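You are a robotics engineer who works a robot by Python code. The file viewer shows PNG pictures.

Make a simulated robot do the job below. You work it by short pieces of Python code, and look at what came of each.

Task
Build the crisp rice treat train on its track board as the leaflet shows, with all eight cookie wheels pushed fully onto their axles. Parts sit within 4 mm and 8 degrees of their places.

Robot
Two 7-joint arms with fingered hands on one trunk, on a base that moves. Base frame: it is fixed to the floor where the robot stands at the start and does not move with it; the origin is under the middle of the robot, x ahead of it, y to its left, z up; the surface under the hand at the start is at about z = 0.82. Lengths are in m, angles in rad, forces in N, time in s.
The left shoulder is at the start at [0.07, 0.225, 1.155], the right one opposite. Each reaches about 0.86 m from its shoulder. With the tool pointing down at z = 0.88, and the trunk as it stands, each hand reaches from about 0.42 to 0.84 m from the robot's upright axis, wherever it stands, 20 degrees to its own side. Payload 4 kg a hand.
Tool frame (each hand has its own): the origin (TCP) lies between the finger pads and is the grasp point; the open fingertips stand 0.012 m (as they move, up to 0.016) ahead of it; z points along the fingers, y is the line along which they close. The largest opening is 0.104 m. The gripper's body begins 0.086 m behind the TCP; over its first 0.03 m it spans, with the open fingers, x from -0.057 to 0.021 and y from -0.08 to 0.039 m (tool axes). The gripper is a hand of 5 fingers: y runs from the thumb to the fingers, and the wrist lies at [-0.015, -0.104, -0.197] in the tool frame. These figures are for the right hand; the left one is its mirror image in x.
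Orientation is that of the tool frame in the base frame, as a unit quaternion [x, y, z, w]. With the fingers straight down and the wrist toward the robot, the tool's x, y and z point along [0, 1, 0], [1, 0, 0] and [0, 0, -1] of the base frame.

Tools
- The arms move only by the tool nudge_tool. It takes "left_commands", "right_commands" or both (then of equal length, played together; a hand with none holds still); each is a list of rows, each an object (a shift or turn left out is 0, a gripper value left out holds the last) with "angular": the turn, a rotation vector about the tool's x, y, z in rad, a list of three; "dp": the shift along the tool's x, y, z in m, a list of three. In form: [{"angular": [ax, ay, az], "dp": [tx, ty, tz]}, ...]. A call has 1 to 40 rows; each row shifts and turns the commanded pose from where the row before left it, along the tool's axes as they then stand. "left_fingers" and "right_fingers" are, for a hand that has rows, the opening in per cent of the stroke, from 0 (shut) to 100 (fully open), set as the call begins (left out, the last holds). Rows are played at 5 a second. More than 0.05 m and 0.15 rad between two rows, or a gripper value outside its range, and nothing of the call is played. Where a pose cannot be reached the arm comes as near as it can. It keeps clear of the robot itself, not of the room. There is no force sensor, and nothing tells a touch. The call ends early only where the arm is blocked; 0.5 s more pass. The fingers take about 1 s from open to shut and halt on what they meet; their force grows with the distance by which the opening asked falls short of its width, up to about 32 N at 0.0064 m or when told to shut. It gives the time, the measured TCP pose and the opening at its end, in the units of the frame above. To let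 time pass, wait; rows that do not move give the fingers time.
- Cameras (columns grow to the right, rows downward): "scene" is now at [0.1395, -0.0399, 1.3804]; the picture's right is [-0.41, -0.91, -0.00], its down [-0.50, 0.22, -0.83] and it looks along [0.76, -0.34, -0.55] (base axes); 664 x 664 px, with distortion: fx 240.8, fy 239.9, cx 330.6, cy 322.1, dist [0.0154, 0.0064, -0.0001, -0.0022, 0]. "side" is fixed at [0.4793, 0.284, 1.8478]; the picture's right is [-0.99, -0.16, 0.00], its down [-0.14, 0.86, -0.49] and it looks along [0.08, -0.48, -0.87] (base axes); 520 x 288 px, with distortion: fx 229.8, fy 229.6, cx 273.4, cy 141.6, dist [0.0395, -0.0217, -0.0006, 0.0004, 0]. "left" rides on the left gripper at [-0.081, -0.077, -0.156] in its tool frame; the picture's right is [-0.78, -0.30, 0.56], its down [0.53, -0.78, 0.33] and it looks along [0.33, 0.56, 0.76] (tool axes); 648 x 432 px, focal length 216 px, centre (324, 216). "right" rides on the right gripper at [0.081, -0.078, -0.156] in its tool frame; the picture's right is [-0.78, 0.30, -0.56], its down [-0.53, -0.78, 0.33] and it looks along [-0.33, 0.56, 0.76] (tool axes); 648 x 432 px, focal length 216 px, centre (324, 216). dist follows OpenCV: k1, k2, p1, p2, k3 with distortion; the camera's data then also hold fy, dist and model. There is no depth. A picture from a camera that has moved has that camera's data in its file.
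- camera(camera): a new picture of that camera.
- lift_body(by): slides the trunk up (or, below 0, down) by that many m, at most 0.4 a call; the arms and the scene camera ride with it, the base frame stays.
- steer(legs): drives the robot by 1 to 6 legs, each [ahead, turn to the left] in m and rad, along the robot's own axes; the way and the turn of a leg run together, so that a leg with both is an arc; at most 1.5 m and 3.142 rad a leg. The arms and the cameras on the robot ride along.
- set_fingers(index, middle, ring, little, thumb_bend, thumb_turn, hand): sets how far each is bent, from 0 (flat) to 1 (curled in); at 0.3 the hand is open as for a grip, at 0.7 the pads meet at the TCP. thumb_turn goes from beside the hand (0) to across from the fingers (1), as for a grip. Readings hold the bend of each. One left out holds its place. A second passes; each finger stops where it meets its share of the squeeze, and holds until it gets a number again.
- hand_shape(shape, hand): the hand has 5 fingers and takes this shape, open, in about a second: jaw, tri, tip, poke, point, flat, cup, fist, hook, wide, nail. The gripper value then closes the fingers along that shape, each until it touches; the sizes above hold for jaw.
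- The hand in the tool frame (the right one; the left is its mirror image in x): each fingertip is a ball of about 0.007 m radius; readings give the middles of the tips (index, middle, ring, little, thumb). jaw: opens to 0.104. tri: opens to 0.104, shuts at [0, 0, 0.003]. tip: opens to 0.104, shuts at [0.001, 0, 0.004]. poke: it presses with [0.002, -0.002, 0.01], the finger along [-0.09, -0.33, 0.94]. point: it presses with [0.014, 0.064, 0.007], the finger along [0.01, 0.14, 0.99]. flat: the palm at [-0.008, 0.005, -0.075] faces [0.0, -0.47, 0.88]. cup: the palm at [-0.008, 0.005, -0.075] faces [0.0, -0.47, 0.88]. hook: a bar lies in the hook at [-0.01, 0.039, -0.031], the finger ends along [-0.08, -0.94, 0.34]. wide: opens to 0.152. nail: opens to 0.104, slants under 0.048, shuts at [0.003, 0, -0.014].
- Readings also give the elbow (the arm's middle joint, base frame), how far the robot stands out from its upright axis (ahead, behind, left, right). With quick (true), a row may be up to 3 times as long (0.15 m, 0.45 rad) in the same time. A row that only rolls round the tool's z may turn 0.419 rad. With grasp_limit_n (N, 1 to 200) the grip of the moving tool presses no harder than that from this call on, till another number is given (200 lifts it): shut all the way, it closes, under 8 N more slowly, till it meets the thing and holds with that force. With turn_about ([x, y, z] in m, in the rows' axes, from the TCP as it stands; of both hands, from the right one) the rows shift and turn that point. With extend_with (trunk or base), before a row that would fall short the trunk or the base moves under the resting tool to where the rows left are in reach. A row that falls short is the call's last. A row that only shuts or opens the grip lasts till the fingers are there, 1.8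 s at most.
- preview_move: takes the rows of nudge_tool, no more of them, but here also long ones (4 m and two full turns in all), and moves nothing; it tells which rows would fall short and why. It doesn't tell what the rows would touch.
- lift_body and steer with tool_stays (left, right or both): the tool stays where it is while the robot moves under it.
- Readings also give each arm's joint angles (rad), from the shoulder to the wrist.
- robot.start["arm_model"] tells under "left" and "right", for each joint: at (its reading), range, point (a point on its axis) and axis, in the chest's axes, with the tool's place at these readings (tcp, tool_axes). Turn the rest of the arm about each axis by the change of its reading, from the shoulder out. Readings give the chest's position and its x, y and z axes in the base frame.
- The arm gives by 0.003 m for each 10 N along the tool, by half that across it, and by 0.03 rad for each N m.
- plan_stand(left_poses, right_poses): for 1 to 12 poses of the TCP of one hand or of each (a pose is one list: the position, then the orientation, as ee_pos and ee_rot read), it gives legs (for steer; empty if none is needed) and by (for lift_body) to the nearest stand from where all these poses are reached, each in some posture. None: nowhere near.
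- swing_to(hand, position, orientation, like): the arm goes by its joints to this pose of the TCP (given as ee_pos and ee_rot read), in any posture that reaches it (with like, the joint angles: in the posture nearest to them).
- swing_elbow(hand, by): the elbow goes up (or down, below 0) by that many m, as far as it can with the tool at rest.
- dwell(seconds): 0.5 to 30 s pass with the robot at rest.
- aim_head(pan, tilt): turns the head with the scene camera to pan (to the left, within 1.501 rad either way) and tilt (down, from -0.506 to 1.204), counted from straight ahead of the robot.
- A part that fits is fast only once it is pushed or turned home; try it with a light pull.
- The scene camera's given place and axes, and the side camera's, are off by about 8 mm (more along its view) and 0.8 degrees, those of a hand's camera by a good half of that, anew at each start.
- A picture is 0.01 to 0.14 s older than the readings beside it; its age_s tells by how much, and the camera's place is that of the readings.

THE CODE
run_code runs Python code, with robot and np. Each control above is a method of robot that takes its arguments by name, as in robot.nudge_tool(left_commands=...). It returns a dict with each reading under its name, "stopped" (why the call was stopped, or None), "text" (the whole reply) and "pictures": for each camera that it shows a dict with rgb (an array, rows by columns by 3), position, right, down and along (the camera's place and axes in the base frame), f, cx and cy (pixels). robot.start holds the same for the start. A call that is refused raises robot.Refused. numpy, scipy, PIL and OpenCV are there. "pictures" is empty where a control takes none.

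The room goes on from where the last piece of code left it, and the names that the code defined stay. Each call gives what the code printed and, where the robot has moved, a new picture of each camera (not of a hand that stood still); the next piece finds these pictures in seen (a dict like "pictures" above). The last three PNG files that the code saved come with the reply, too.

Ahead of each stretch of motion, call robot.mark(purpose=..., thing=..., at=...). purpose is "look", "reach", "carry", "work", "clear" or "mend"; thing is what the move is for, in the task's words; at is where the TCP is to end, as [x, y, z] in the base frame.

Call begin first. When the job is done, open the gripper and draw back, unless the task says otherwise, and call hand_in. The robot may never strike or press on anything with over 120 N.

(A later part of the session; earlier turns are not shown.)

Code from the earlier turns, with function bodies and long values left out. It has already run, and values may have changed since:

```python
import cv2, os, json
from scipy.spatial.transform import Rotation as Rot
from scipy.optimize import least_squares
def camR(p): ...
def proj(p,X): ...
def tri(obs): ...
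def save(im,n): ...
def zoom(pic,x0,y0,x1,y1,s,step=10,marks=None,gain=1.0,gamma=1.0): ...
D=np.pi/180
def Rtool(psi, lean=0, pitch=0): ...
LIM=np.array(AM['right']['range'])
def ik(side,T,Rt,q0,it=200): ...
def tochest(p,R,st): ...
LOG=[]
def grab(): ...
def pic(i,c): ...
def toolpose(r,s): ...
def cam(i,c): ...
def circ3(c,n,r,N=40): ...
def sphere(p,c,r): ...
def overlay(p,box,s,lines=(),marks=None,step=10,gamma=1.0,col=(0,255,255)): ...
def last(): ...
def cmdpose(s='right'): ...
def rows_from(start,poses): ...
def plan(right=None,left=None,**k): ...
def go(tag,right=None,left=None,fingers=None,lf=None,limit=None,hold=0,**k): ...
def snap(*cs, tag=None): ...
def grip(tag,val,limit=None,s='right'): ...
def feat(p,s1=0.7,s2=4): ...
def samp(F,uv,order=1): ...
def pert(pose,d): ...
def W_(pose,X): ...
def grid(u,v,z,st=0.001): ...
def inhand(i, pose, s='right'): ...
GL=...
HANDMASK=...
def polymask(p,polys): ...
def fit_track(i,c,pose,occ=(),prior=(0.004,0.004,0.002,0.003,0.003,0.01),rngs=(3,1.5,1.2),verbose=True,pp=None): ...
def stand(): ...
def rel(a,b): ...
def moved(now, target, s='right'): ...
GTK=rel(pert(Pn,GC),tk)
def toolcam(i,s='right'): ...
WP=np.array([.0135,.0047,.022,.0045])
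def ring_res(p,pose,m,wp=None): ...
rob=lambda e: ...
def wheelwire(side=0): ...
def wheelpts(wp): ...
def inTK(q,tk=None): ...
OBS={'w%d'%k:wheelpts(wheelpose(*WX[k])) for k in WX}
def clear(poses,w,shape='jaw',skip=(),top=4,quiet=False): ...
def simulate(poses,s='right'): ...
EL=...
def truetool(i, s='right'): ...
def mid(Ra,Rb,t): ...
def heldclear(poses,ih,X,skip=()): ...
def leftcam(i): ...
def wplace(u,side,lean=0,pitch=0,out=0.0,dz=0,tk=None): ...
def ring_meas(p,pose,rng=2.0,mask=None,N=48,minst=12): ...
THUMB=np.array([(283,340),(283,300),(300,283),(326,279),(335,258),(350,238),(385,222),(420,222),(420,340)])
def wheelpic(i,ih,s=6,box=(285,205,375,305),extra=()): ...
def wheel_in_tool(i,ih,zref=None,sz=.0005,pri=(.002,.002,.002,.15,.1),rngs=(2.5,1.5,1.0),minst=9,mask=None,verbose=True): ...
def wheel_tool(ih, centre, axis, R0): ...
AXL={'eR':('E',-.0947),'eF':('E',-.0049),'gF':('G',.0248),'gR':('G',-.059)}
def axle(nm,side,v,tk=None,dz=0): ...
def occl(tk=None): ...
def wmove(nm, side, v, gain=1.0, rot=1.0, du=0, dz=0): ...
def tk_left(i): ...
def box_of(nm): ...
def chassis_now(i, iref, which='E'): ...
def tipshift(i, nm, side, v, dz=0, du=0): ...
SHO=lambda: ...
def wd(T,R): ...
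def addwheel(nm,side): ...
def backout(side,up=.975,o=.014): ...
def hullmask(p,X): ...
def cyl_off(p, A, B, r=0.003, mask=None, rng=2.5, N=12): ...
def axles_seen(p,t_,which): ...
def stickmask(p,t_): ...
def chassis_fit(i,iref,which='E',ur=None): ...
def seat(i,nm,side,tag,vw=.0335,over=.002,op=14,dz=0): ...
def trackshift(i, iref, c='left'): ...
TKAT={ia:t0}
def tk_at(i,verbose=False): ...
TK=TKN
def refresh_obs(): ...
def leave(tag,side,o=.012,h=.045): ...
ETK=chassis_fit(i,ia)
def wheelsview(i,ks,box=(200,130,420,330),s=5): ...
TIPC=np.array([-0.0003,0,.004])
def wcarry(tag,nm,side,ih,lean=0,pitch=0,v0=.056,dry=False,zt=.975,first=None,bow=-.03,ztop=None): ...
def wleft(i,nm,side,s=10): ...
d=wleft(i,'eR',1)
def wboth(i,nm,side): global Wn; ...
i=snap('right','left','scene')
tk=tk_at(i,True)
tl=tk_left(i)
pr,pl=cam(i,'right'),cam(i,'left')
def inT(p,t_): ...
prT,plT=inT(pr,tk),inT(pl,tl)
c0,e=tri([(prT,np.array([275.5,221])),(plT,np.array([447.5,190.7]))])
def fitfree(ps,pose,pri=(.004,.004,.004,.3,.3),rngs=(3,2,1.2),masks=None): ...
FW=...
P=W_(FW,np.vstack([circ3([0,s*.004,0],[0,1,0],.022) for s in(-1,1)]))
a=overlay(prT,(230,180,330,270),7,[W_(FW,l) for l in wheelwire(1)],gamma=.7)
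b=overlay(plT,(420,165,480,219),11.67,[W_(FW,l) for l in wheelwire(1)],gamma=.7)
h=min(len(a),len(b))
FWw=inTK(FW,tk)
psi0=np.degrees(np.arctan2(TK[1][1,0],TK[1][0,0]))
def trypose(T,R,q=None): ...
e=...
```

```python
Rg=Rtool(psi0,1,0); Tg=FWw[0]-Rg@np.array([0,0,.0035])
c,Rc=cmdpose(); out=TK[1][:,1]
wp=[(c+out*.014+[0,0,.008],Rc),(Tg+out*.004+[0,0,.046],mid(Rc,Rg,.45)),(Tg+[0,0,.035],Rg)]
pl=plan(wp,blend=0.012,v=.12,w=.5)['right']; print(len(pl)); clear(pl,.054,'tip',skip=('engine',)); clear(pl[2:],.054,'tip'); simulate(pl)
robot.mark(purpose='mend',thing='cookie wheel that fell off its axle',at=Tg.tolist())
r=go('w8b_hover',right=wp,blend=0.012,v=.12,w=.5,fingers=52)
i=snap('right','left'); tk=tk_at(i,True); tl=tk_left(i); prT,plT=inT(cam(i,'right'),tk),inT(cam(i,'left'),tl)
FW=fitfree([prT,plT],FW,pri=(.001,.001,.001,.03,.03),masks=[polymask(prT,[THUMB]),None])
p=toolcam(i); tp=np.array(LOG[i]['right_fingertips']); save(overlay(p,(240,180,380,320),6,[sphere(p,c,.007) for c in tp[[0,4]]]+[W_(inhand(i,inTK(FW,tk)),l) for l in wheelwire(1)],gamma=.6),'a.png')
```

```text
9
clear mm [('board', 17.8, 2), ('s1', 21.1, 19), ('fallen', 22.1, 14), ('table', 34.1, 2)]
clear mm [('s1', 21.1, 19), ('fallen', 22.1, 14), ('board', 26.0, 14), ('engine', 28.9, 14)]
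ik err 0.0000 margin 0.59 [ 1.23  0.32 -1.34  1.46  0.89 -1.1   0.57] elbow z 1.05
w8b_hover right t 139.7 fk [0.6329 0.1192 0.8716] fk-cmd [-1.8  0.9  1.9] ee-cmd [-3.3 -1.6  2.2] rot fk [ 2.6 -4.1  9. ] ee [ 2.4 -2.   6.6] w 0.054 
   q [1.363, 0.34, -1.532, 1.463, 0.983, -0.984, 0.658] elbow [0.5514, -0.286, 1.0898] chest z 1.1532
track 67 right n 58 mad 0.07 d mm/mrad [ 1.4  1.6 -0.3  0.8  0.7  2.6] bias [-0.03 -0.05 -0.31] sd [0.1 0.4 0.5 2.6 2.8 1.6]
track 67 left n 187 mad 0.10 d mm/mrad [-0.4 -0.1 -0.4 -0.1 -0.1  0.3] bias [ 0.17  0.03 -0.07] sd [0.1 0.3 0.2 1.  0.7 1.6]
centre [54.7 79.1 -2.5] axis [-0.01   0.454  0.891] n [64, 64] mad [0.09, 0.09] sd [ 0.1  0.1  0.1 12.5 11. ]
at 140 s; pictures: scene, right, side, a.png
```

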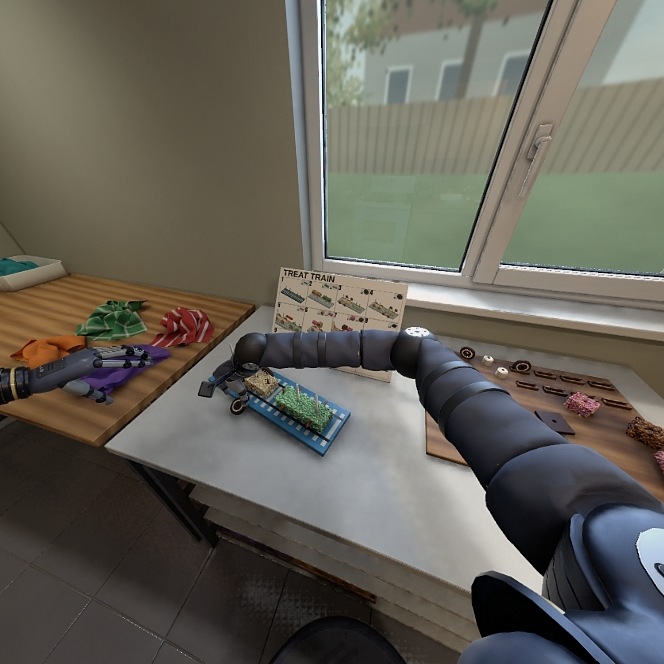

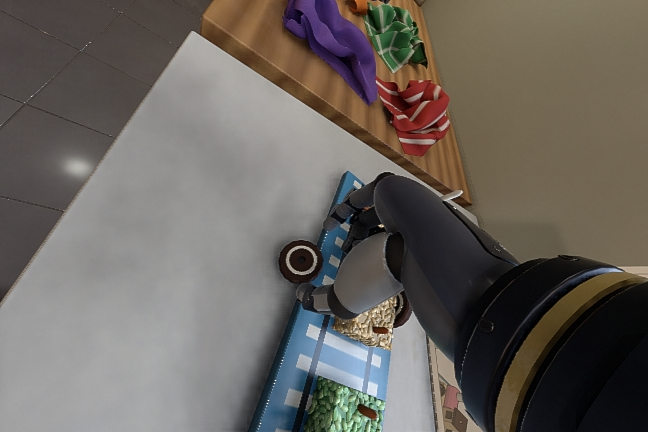

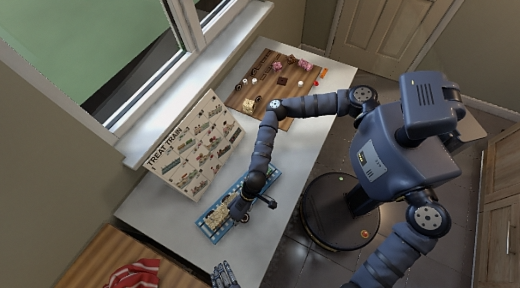

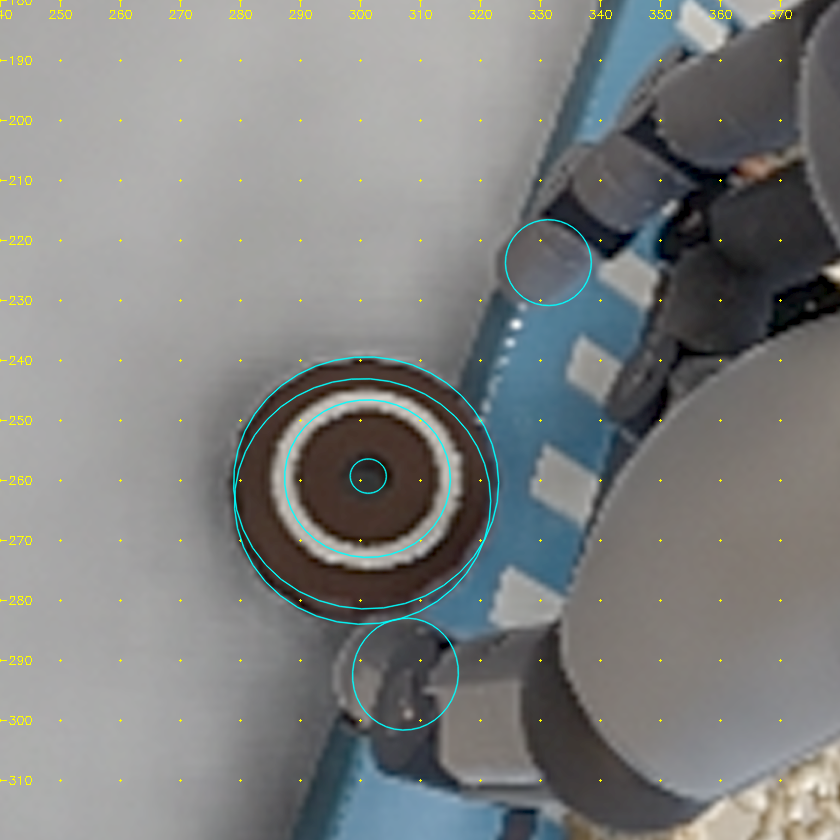

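```python
Fw=inTK(FW,tk); Tg=Fw[0]-Rg@np.array([0,0,.003])
T,R=moved(truetool(i),(Tg,Rg))
r=go('w8b_down',right=[(T,R)],v=.04,nmin=3)
j=snap('right','left'); tk=tk_at(j,True); tl=tk_left(j); prT,plT=inT(cam(j,'right'),tk),inT(cam(j,'left'),tl)
FW2=fitfree([prT],FW,pri=(.001,.001,.0005,.02,.02),masks=[polymask(prT,[THUMB]),None])
ih=inhand(j,inTK(FW2,tk)); ZR=ih; print('in tool',np.round(ih[0]*1e3,1),ih[1][:,1]); save(wheelpic(j,ih),'a.png'); print(np.array(r['right_fingertips'])[[0,4]])
```

```text
w8b_down right t 141.5 fk [0.6336 0.1187 0.8341] fk-cmd [-1.3  0.4  1.6] ee-cmd [-2.4 -1.1  1.4] rot fk [ 3.7 -0.5  7.2] ee [4.9 0.2 6.8] w 0.054 
   q [1.299, 0.326, -1.548, 1.419, 0.93, -0.935, 0.668] elbow [0.5494, -0.2838, 1.0706] chest z 1.1532
track 68 right n 62 mad 0.08 d mm/mrad [ 1.3  0.7 -0.3  0.7 -0.   0.5] bias [-0.02 -0.16 -0.3 ] sd [0.  0.3 0.3 2.3 2.7 1.4]
track 68 left n 171 mad 0.10 d mm/mrad [-0.3 -0.2 -0.5 -0.1  0.4 -0.5] bias [ 0.15  0.02 -0.06] sd [0.1 0.3 0.2 1.  0.7 1.6]
centre [54.5 79.3 -2.5] axis [-0.01   0.446  0.895] n [55] mad [0.04] sd [ 0.3  0.6  0.1 13.9 12.7]
in tool [-0.1  0.1  2.7] [ 0.4332 -0.0119 -0.9012]
[[-0.0002  0.0341  0.004 ]
 [ 0.0006 -0.0351  0.0029]]
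at 141 s; pictures: scene, right, side, a.png
```

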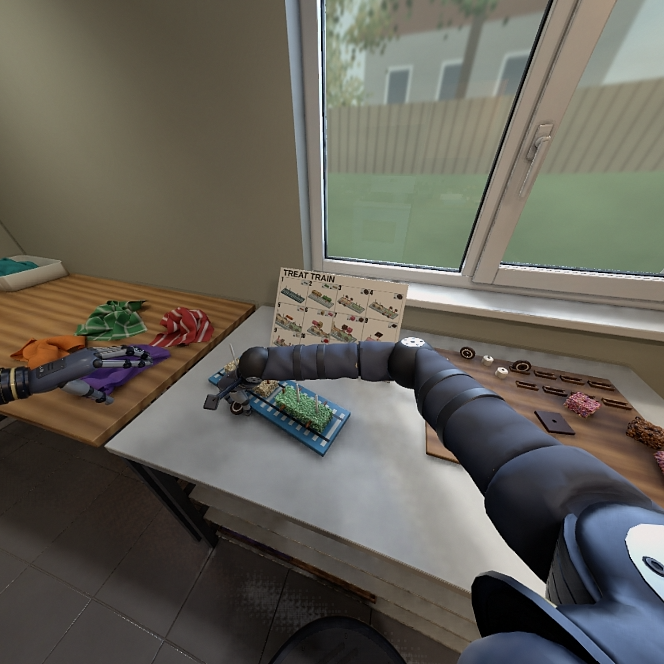

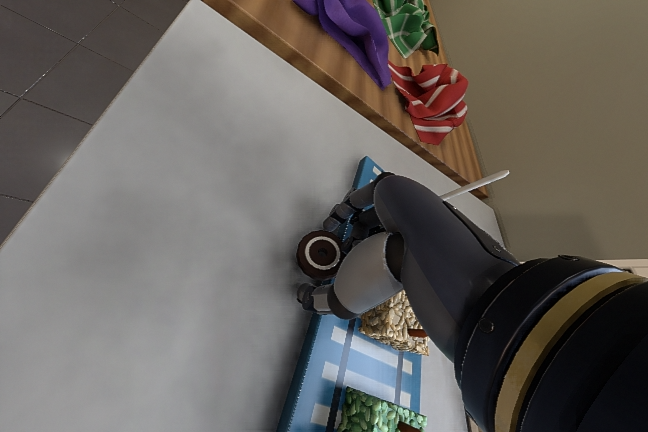

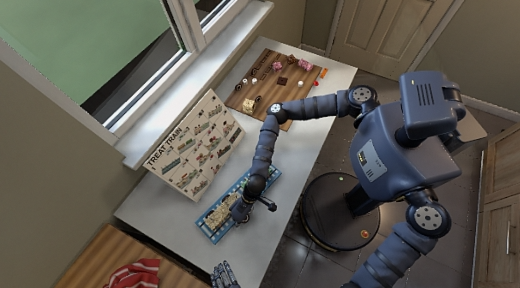

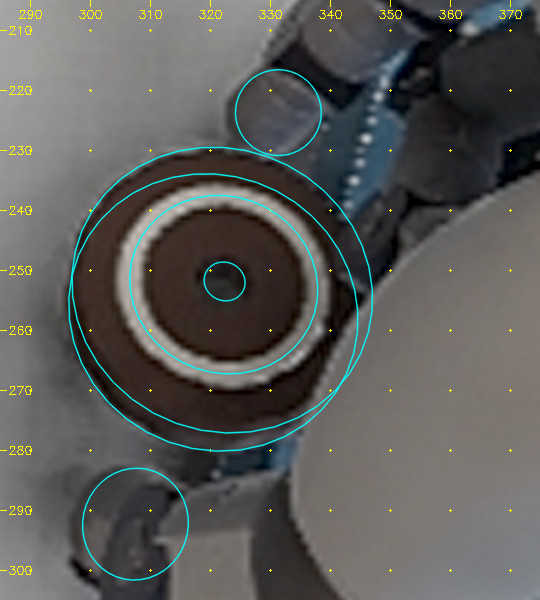

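```python
r=grip('w8b_close',0,14); j=snap('right','left')
ih=wheel_in_tool(j,ih,None,pri=(.001,.0007,.001,.1,.1)); save(wheelpic(j,ih),'a.png')
OBS.pop('fallen',None)
R0=wplace(0,1,63,-5)[1]; T,R=wheel_tool(ih,*axle('eR',1,.056,dz=.001),R0); c,Rc=cmdpose()
wp=[(c+out*.003+[0,0,.022],Rc),(T+out*.028+[0,0,.008],mid(Rc,R,.55)),(T+out*.014+[0,0,.003],R),(T,R)]
pl=plan(wp,blend=0.008,v=.08,w=.5)['right']; print(len(pl)); clear(pl[1:],.04,'tip'); simulate(pl); heldclear(pl[1:],ih,wheelpts((np.zeros(3),np.eye(3))))
print(robot.preview_move(right_commands=rows_from(cmdpose(),pl))['text'][:300])
```

```text
w8b_close right t 143.0 fk [0.6341 0.1193 0.8348] fk-cmd [-0.8  1.   2.3] ee-cmd [-2.1 -0.9  1.4] rot fk [ 5.3 -0.5  5.7] ee [4.9 0.2 6.8] w 0.0389 
   q [1.299, 0.325, -1.546, 1.417, 0.93, -0.935, 0.668] elbow [0.5494, -0.2838, 1.0706] chest z 1.1532
   tips [[0.0006, 0.0262, 0.0035], [-0.0076, -0.0029, -0.0527], [-0.0252, -0.0065, -0.0613], [-0.0363, -0.0074, -0.0669], [-0.0001, -0.027, 0.002]] [0.55, 0.97, 0.99, 1.0, 0.54, 1.0]
wheel in tool mm [-0.7 -0.1  2.3] axle dir [ 0.43  -0.011 -0.903] n 53 mad 0.04 sd [ 0.3  0.6  0.1 19.8 14.7]
16
clear mm [('board', 10.3, 14), ('engine', 16.9, 2), ('table', 17.4, 14), ('s1', 21.3, 19)]
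ik err 0.0000 margin 0.36 [ 1.14 -0.01 -1.6   1.32  0.   -1.63  0.37] elbow z 1.01
held clear mm [('board', 4.2), ('engine', 9.5), ('table', 14.1), ('s1', 49.5)]
every row is in reach
right fingertips at the last pose, as now bent (base frame): [[0.665, 0.125, 0.857], [0.611, 0.129, 0.892], [0.61, 0.127, 0.911], [0.609, 0.127, 0.923], [0.636, 0.081, 0.863]]
at 143 s; pictures: scene, right, side, a.png
```

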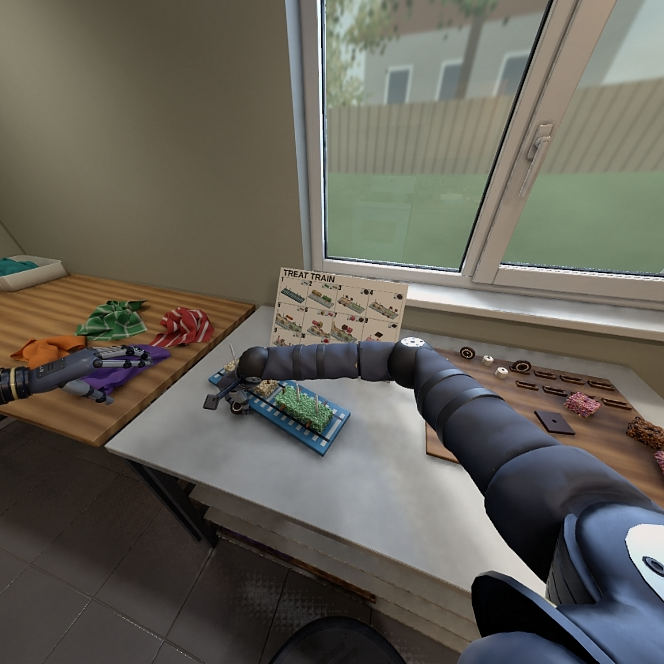

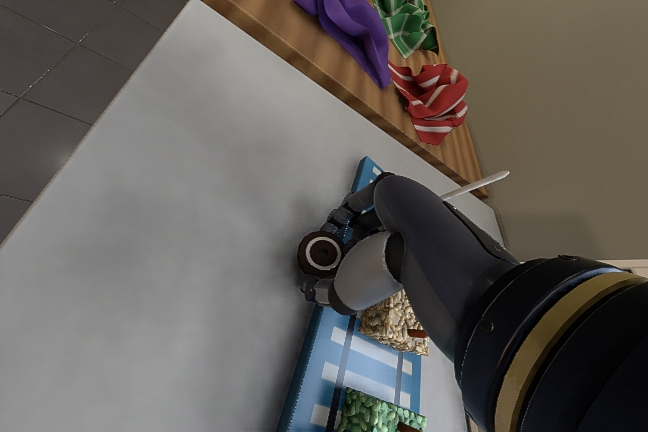

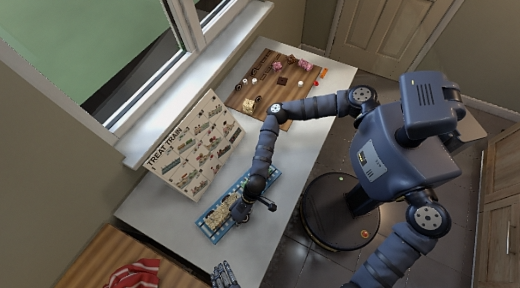

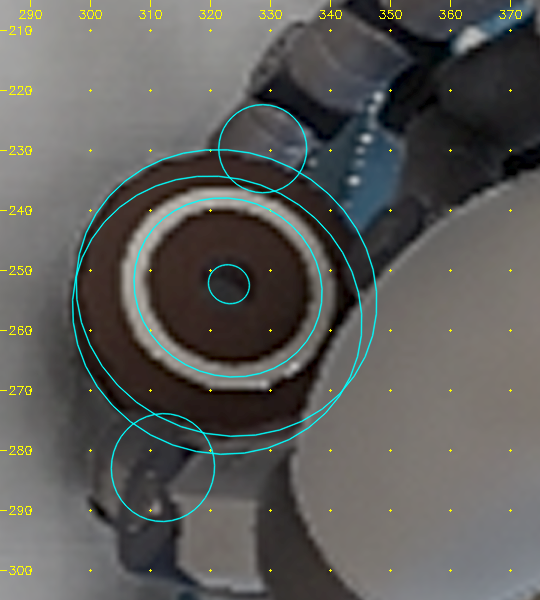

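```python
robot.mark(purpose='mend',thing='cookie wheel back to its axle',at=wheel_tool(ih,*axle('eR',1,.03),R0)[0].tolist())
r=go('w8b_carry',right=wp,blend=0.008,v=.08,w=.5)
i=snap('right','left')
def wlook(i,nm,side,ih,zref,s=6,sz=.0005,pri=(.002,.002,.002,.15,.1)):
    global tk,Wn
    ih=wheel_in_tool(i,ih,zref,sz,pri=pri); p=cam(i,'right'); T,R=toolpose(LOG[i],'right'); Wn=(T+R@ih[0],R@ih[1])
    tk=TKAT[i]=fit_track(i,'right',TK,occl()+[wheelpts(Wn)]); q=rel(Wn,inTK(ETK if AXL[nm][0]=='E' else GTK,tk)); ax=q[1][:,1]*np.sign(q[1][1,1])
    print('wheel vs axle mm: along track %.1f  v %.1f  height %.1f'%((q[0][0]-AXL[nm][1])*1e3,q[0][1]*1e3,(q[0][2]+.0052)*1e3),' tilt deg yaw %.1f roll %.1f'%(ax[0]/D,ax[2]/D))
    wire=[np.array([axle(nm,side,v_,tk)[0] for v_ in (.025,.044)])]+[W_(Wn,l) for l in wheelwire(np.sign((p['position']-Wn[0])@Wn[1][:,1]))]+[sphere(p,T+R@c,.007) for c in np.array(LOG[i]['right_fingertips'])[[0,4]]]
    a=overlay(p,(260,195,380,310),s,wire,gamma=0.6); save(a,'a.png'); return ih
ih=wlook(i,'eR',1,ih,None,pri=(.001,.0007,.001,.1,.1)); wboth(i,'eR',1)
```

```text
w8b_carry right t 146.6 fk [0.6484 0.1044 0.8608] fk-cmd [-1.4 -0.1  0.5] ee-cmd [-2.1 -0.1  0.6] rot fk [ 2.4  1.3 -0.3] ee [ 3.9  1.  -1.6] w 0.0375 
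   q [1.319, -0.038, -1.847, 1.323, 0.251, -1.606, 0.567] elbow [0.5119, -0.171, 1.0656] chest z 1.1545
wheel in tool mm [-0.2 -0.5  2.5] axle dir [ 0.434 -0.001 -0.901] n 55 mad 0.06 sd [ 0.3  0.6  0.1 19.9 14.3]
track 70 right n 89 mad 0.19 d mm/mrad [ -0.7  -0.7  -0.2   3.2   4.3 -11. ] bias [ 0.25  0.07 -0.23] sd [0.1 0.8 0.1 2.1 0.7 2.9]
wheel vs axle mm: along track -2.0  v 58.6  height 1.2  tilt deg yaw -0.1 roll -0.4
track 70 left n 79 mad 0.15 d mm/mrad [-0.6  0.1 -0.2 -0.1  0.1 -0.2] bias [ 0.11 -0.08 -0.09] sd [0.2 0.9 0.4 1.  0.9 2.9]
left camera: along -3.5 height -3.2 (shift from right camera -1.5 -4.4) n 9
BOTH along -2.7 v 61.1 height 0.1
at 147 s; pictures: scene, right, side, a.png, b.png
```

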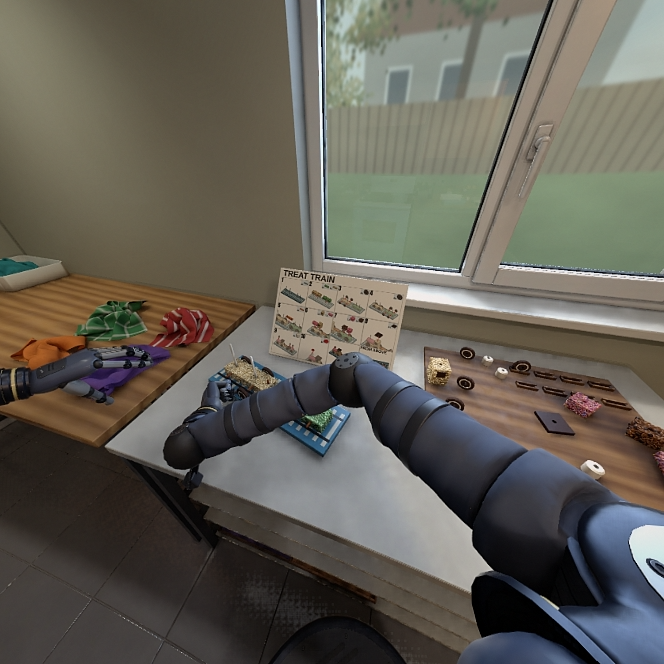

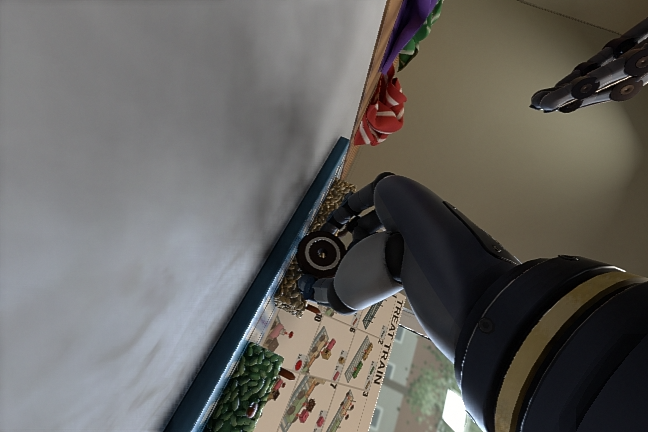

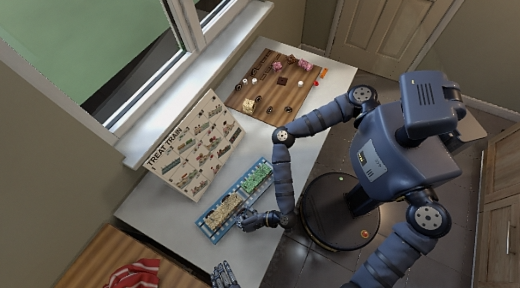

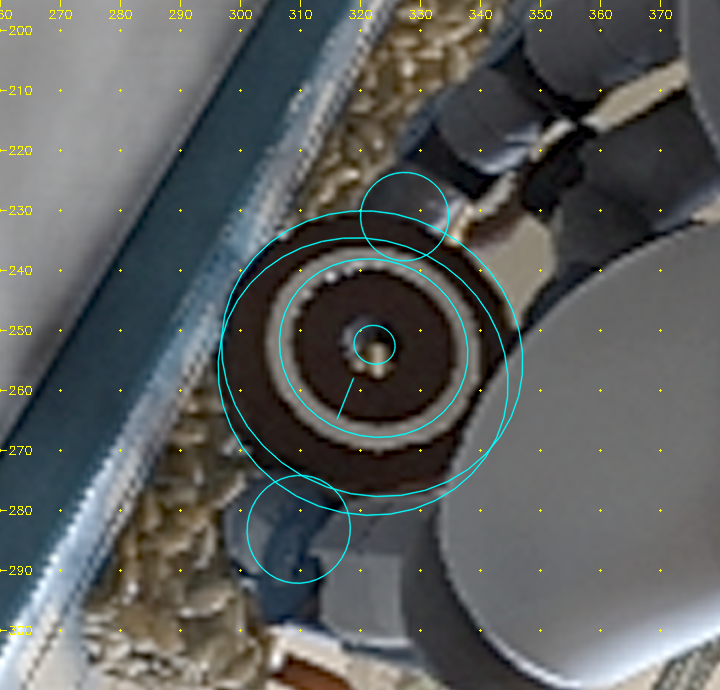

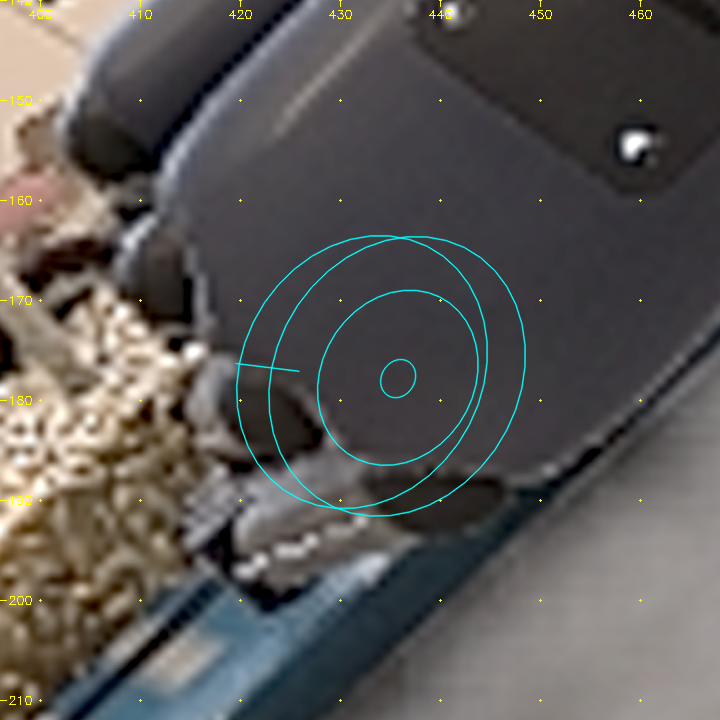

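```python
T,R=toolpose(LOG[i],'right'); Wn=(T+R@ih[0],R@ih[1]); q=rel(Wn,inTK(ETK,TK)); print('FK only: along %.1f v %.1f h %.1f'%((q[0][0]-AXL['eR'][1])*1e3,q[0][1]*1e3,(q[0][2]+.0052)*1e3))
print([ (np.round(l[0]*1e3,1),np.round(l[-1]*1e3,1)) for l in EL[4:]]); print([ (np.round(l[0]*1e3,1),np.round(l[-1]*1e3,1)) for l in GL[4:]])
# chassis side texture and board side, matched against picture 66 (bare axle in view)
p66=cam(66,'right'); t66=tk_at(66); p=cam(i,'right')
def sidepts(ch,ur,zr=(-.026,-.003)):
    g=np.array(np.meshgrid(np.arange(*ur,.001),np.arange(*zr,.001))).reshape(2,-1).T; return W_(ch,np.c_[g[:,0],np.full(len(g),.0255),g[:,1]])
X=np.vstack([sidepts(ETK,(-.142,.022)),sidepts(GTK,(.01,.055))]); ok=np.ones(len(X),bool)
for pp,t_,ex in ((p66,t66,[]),(p,TK,[hullmask(p,wheelpts(Wn))])):
    uv=proj(pp,W_(t_,X)); m=cv2.dilate(polymask(pp,[HANDMASK['right']]+ex),np.ones((5,5))); ii=np.clip(np.round(uv).astype(int),0,[647,431]); ok&=(m[ii[:,1],ii[:,0]]==0)&(uv[:,1]<426)
X=X[ok]; print(len(X))
for s1 in (2,1.2,.8):
    a=samp(feat(p66,s1),proj(p66,W_(t66,X))); F=feat(p,s1); P_=lambda d:(TK[0]+TK[1]@d,TK[1])
    f=lambda d:np.r_[.3*(lambda e:e/np.sqrt(1+(e/.7)**2))(samp(F,proj(p,W_(P_(d),X)))-a),d/.002]
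    d=least_squares(f,np.zeros(3) if s1==2 else d,x_scale=.001,jac=lambda d:np.stack([(f(d+h)-f(d-h))/2e-4 for h in np.eye(3)*1e-4],1)).x
    print(s1,np.round(d*1e3,1),'ncc %.2f'%np.corrcoef(a,samp(F,proj(p,W_(P_(d),X))))[0,1])
def trainwire(t_): return [W_(inTK(ETK,t_),l) for l in EL]+[W_(inTK(GTK,t_),l) for l in GL]+[W_(t_,np.array([[-.21,.065,z],[.21,.065,z],[.21,-.065,z]])) for z in(0,-.016)]
def dense_wire(ls): return [np.vstack([np.linspace(a,b,20) for a,b in zip(l[:-1],l[1:])]) for l in ls]
w=[l[((l-p['position'])@camR(p))[:,2]>.03] for l in dense_wire(trainwire(TK))]
save(overlay(p,(190,120,380,432),4,[l for l in w if len(l)>1],gamma=.6),'a.png')
```

```text
FK only: along -2.0 v 57.3 h 1.0
[(array([ 30.,  25., -30.]), array([30., 25.,  0.])), (array([-140.,   25.,  -30.]), array([-140.,   25.,    0.])), (array([ -5., -44.,  -6.]), array([-5., 44., -6.])), (array([-95., -44.,  -6.]), array([-95.,  44.,  -6.])), (array([-130.,    0.,    0.]), array([-130.,    0.,   16.])), (array([0., 4., 0.]), array([0., 4., 0.])), (array([-82.,   4.,   0.]), array([-82.,   4.,   0.]))]
[(array([ 60.,  25., -28.]), array([60., 25.,  0.])), (array([-90.,  25., -28.]), array([-90.,  25.,   0.])), (array([ 25., -44.,  -5.]), array([25., 44., -5.])), (array([-58.5, -44. ,  -5. ]), array([-58.5,  44. ,  -5. ])), (array([50.,  0.,  0.]), array([50.,  0., 17.])), (array([0., 4., 0.]), array([0., 4., 0.])), (array([-58.,   4.,   0.]), array([-58.,   4.,   0.]))]
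814
2 [-0.  -0.4  0.4] ncc 0.79
1.2 [-0.1 -0.5  0.3] ncc 0.80
0.8 [-0.  -0.6  0.2] ncc 0.79
at 147 s; pictures: a.png
```

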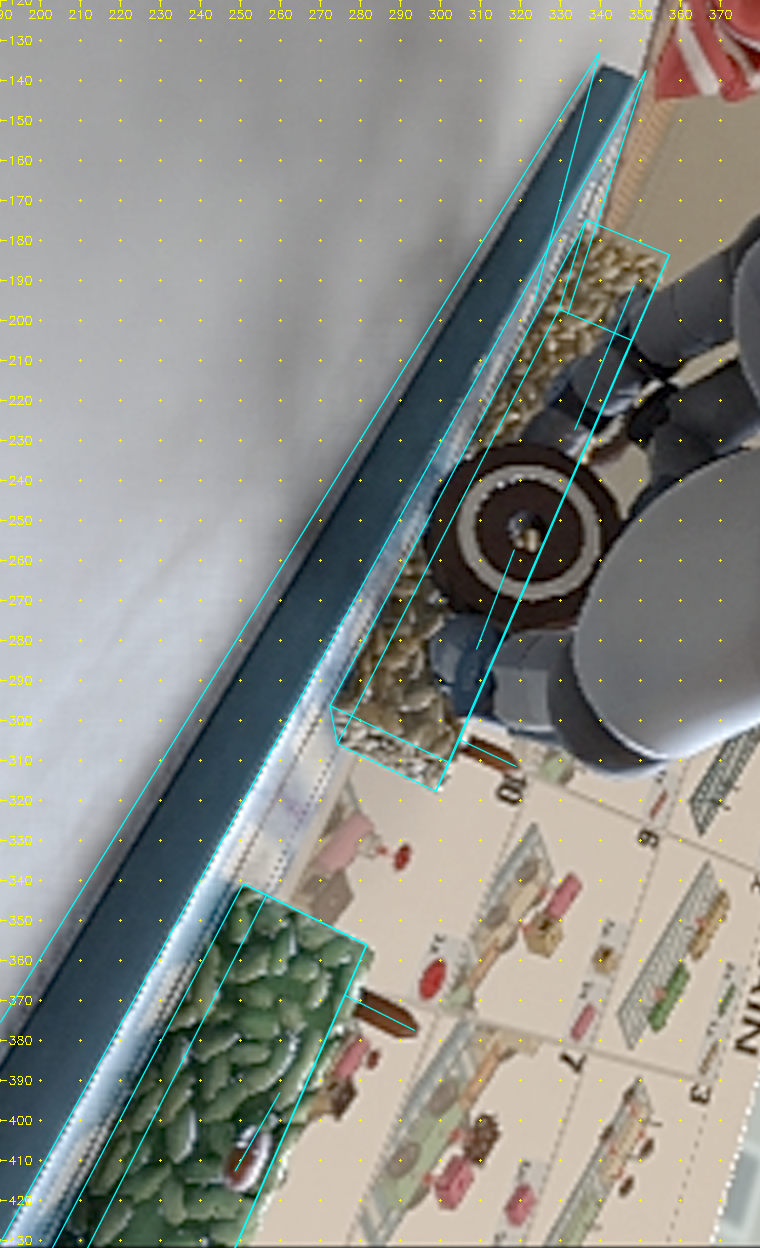

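```python
ims=[]
for k,c_ in ((66,'right'),(66,'left'),(67,'left')):
    t_=tk_at(k) if c_=='right' else tk_left(k); pp=cam(k,c_); u,v=proj(pp,axle('eR',1,.035,t_)[0])[0].round()
    wire=[circ3(axle('eR',1,v_,t_)[0],t_[1][:,1],r_) for v_,r_ in ((.025,.003),(.040,.003),(.044,.0012))]
    ims.append(np.vstack([overlay(pp,(u-14,v-14,u+14,v+14),14,wire,gamma=.7),zoom(pp,u-14,v-14,u+14,v+14,14,gamma=.7)]))
save(np.hstack(ims),'b.png'); axles_seen(p66,t66,'E')
XS=X
def sidefit(i):
    p=cam(i,'right'); d=np.zeros(3); P_=lambda d:(TK[0]+TK[1]@d,TK[1]); uv=proj(p,W_(TK,XS)); m=cv2.dilate(polymask(p,[HANDMASK['right'],hullmask(p,wheelpts(Wn))]),np.ones((5,5))); ii=np.clip(np.round(uv).astype(int),0,[647,431]); X=XS[(m[ii[:,1],ii[:,0]]==0)&(uv[:,1]<426)]
    for s1 in (2,1.2,.8):
        a=samp(feat(p66,s1),proj(p66,W_(t66,X))); F=feat(p,s1)
        f=lambda d:np.r_[.3*(lambda e:e/np.sqrt(1+(e/.7)**2))(samp(F,proj(p,W_(P_(d),X)))-a),d/.002]
        d=least_squares(f,d,x_scale=.001,jac=lambda d:np.stack([(f(d+h)-f(d-h))/2e-4 for h in np.eye(3)*1e-4],1)).x
    t_=P_(d); q=rel(Wn,inTK(ETK,t_)); print('side fit',np.round(d*1e3,1),'ncc %.2f'%np.corrcoef(a,samp(F,proj(p,W_(t_,X))))[0,1],'along %.1f v %.1f h %.1f'%((q[0][0]-AXL['eR'][1])*1e3,q[0][1]*1e3,(q[0][2]+.0052)*1e3)); TKAT[i]=t_; return t_
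tk=sidefit(i)
```

```text
track 66 left n 196 mad 0.10 d mm/mrad [-0.2  0.1 -0.5 -0.   0.   0.6] bias [ 0.21  0.05 -0.06] sd [0.1 0.3 0.2 1.  0.7 1.6]
track 67 left n 187 mad 0.10 d mm/mrad [-0.4 -0.1 -0.4 -0.1 -0.1  0.3] bias [ 0.17  0.03 -0.07] sd [0.1 0.3 0.2 1.  0.7 1.6]
  axle eR 1 offset 0.98 mm along [0.74 0.   0.68] r 3.3 score 61
  axle eF 1 offset 1.00 mm along [0.45 0.   0.89] r 3.3 score 74
side fit [-0.  -0.6  0.2] ncc 0.79 along -2.0 v 57.8 h 0.8
at 147 s; pictures: b.png
```

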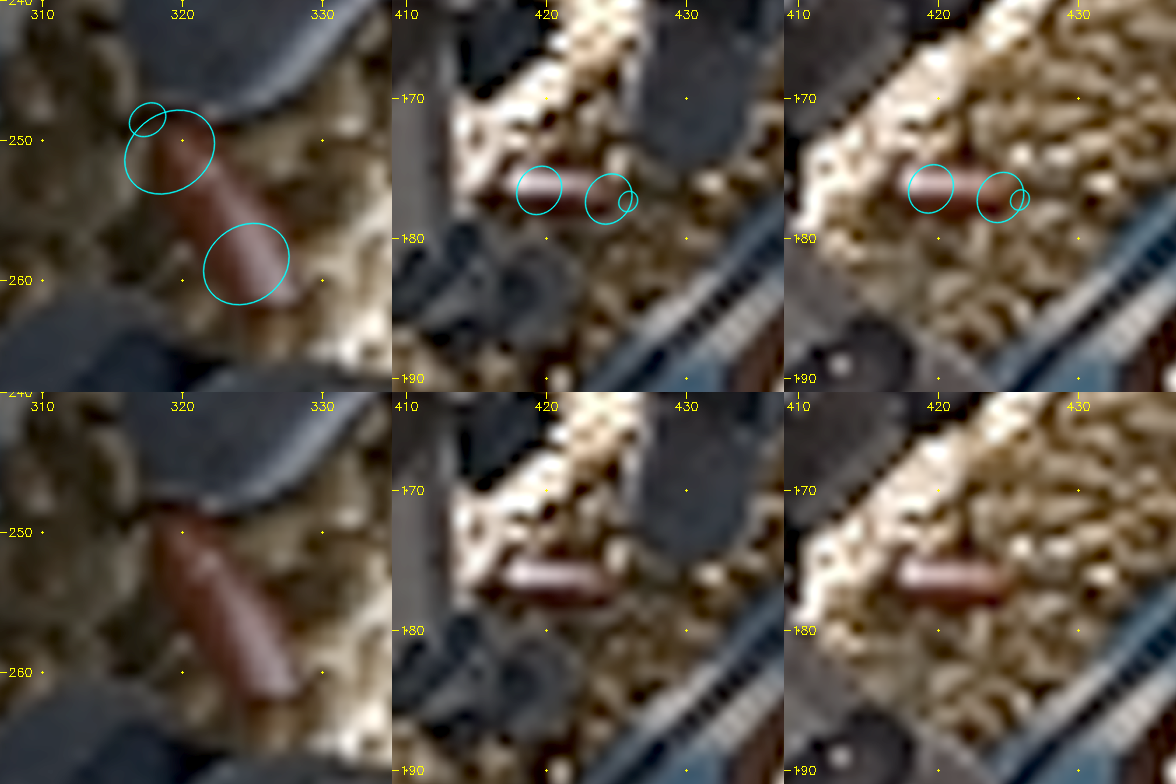

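```python
T,R=wmove('eR',1,.049,du=.001,dz=0.0001,rot=.5)
r=go('w8b_align',right=[(T,R)],v=0.025,nmin=2)
i=snap('right'); ih=wlook(i,'eR',1,ih,None,pri=(.001,.0007,.001,.1,.1)); tk=sidefit(i)
```

```text
w8b_align right t 147.7 fk [0.658  0.1026 0.8613] fk-cmd [-0.4  0.5  1.6] ee-cmd [-0.6  0.8  1.4] rot fk [3.7 0.8 2.7] ee [4.6 1.7 3.8] w 0.0375 
   q [1.283, -0.012, -1.791, 1.316, 0.194, -1.585, 0.517] elbow [0.5138, -0.181, 1.0573] chest z 1.1549
wheel in tool mm [-0.2 -0.5  2.3] axle dir [ 0.437 -0.005 -0.9  ] n 55 mad 0.04 sd [ 0.3  0.6  0.1 20.  14.3]
track 71 right n 89 mad 0.17 d mm/mrad [ 0.3 -1.4  0.5  3.5  1.8 -0.5] bias [ 0.16  0.04 -0.19] sd [0.1 0.8 0.1 2.  0.7 2.5]
wheel vs axle mm: along track 1.3  v 50.0  height 0.9  tilt deg yaw -0.1 roll -0.4
side fit [ 0.5 -0.6  0.8] ncc 0.78 along 1.2 v 49.1 h 0.7
at 148 s; pictures: scene, right, side, a.png
```

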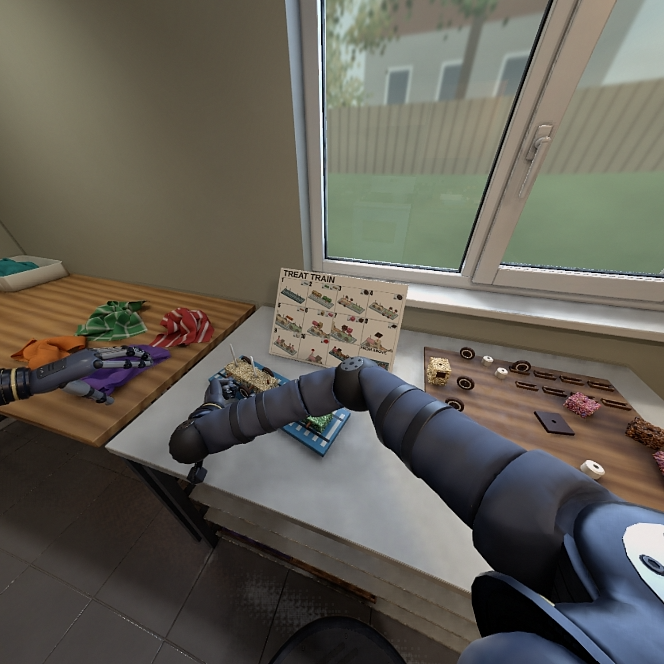

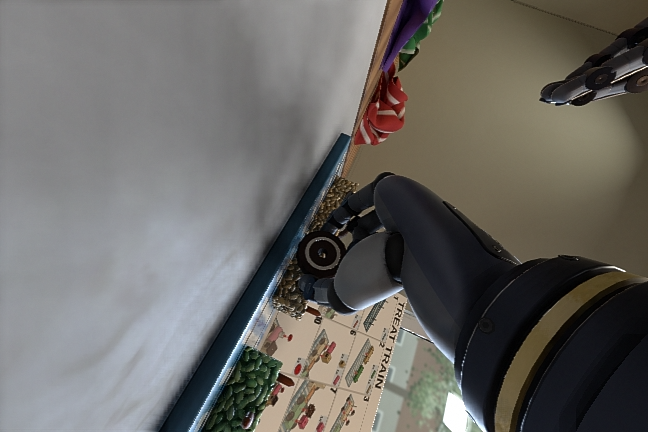

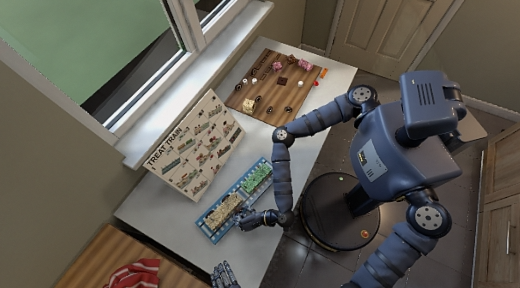

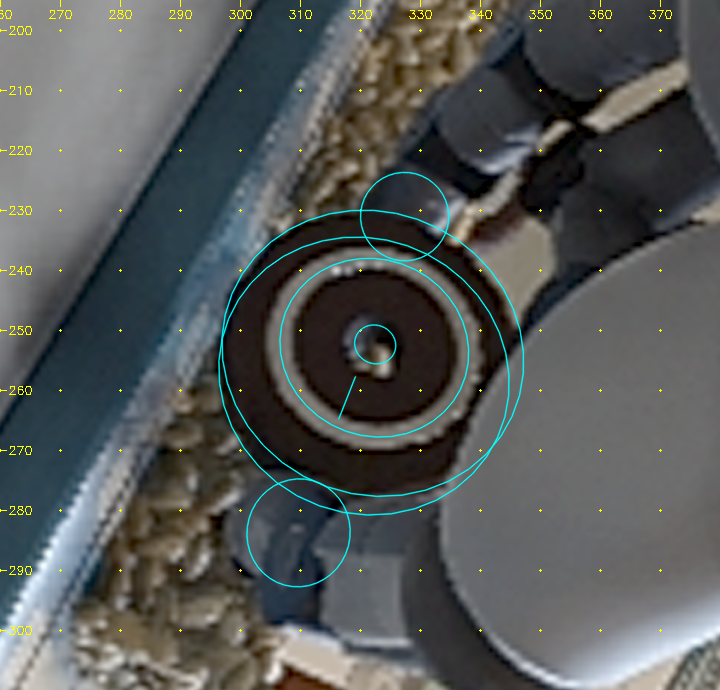

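```python
T,R=wmove('eR',1,.031,du=.001,dz=0.0001,rot=.3)
robot.mark(purpose='work',thing='cookie wheel (push onto axle)',at=T.tolist())
r=go('w8b_on',right=[(T,R)],v=0.02,nmin=2)
i=snap('right','left'); ih=wlook(i,'eR',1,ih,None,pri=(.001,.0007,.001,.1,.1)); tk=sidefit(i); print(np.array(r['right_fingertips'])[[0,4]],r['right_bend'])
```

```text
w8b_on right t 149.4 fk [0.6684 0.0959 0.8609] fk-cmd [-3.3  3.3  1.7] ee-cmd [-0.6  1.7  2.8] rot fk [4.7 1.5 7.3] ee [ 3.1 -0.7  8.6] w 0.0372 
   q [1.286, 0.019, -1.787, 1.323, 0.19, -1.557, 0.51] elbow [0.5185, -0.1888, 1.0565] chest z 1.1545
wheel in tool mm [-0.1 -0.8  2.1] axle dir [ 0.435 -0.009 -0.9  ] n 54 mad 0.07 sd [ 0.3  0.6  0.1 20.4 14.9]
track 72 right n 98 mad 0.18 d mm/mrad [-0.4  0.8  0.1  4.1  2.3 -7.4] bias [ 0.15  0.14 -0.24] sd [0.1 0.6 0.1 1.8 0.7 2.6]
wheel vs axle mm: along track 1.4  v 36.0  height 1.0  tilt deg yaw -1.0 roll -0.2
side fit [-0.2 -0.1  0.2] ncc 0.79 along 1.5 v 36.4 h 0.8
[[ 0.0012  0.0245  0.0041]
 [ 0.001  -0.0281  0.0034]] [0.56, 1.0, 1.0, 1.0, 0.55, 1.0]
at 149 s; pictures: scene, right, side, a.png
```

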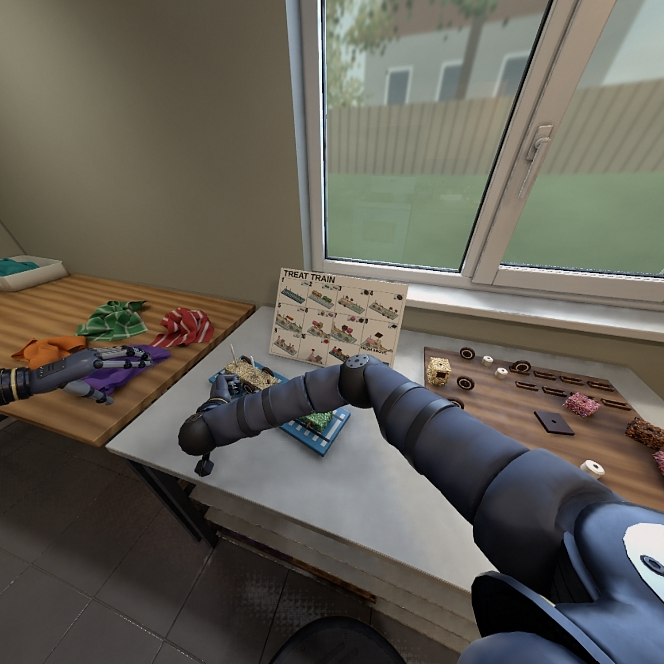

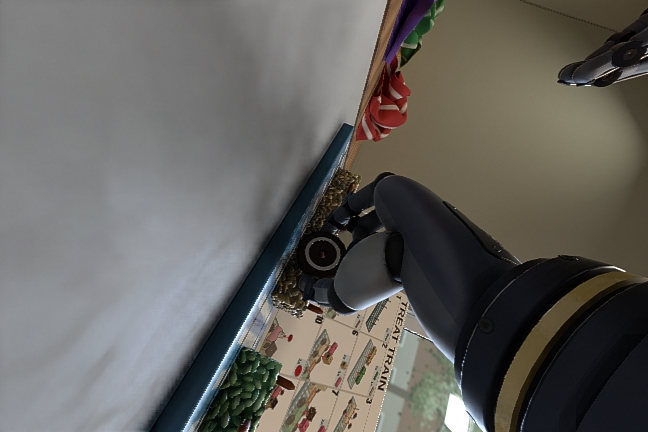

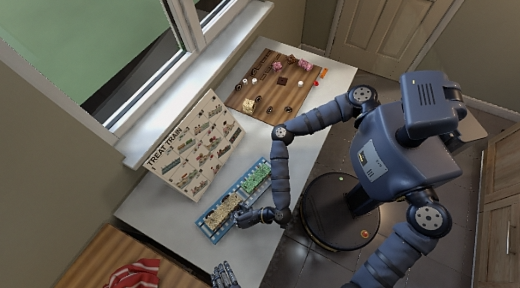

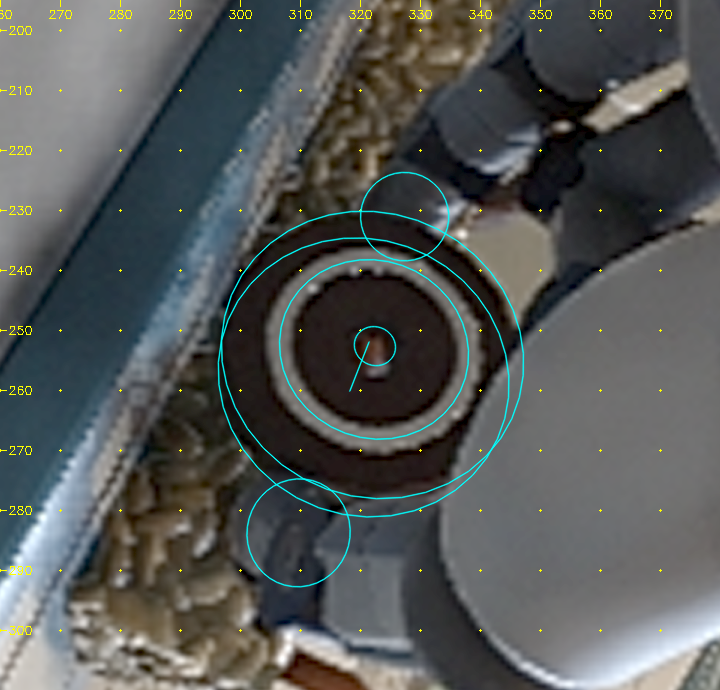

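```python
T,R=toolpose(LOG[i],'right'); ch=inTK(ETK,tk)
print('tips in chassis frame',np.round([ch[1].T@(T+R@np.array(c)-ch[0]) for c in np.array(LOG[i]['right_fingertips'])[[0,4]]],4))
for k in (70,71,72): print(k,LOG[k]['chest position'],LOG[k]['right_ee_pos'],np.round(toolpose(LOG[k],'right')[0],4),np.round(LOG[k]['cmd']['right'][0],4))
trackshift(i,57)
a=zoom(leftcam(i),370,140,480,230,7,gamma=.65); b=zoom(leftcam(70),370,140,480,230,7,gamma=.65); save(np.hstack([b,a]),'a.png')
save(np.hstack([zoom(cam(k,'right'),280,210,360,310,9,gamma=.45) for k in (71,72)]),'b.png')
```

```text
tips in chassis frame [[-0.0681  0.0352 -0.0085]
 [-0.1205  0.0357 -0.0036]]
70 [0.0797, -0.1485, 1.1545] [0.6477, 0.1044, 0.861] [0.6484 0.1044 0.8608] [0.6498 0.1045 0.8604]
71 [0.0793, -0.1486, 1.1549] [0.6579, 0.1029, 0.8611] [0.658  0.1026 0.8613] [0.6585 0.1021 0.8597]
72 [0.0775, -0.1484, 1.1545] [0.6711, 0.0943, 0.8619] [0.6684 0.0959 0.8609] [0.6717 0.0926 0.8591]
board du 0.2 dv -0.2 mm yaw 0.05 deg ncc 0.71
at 149 s; pictures: a.png, b.png
```

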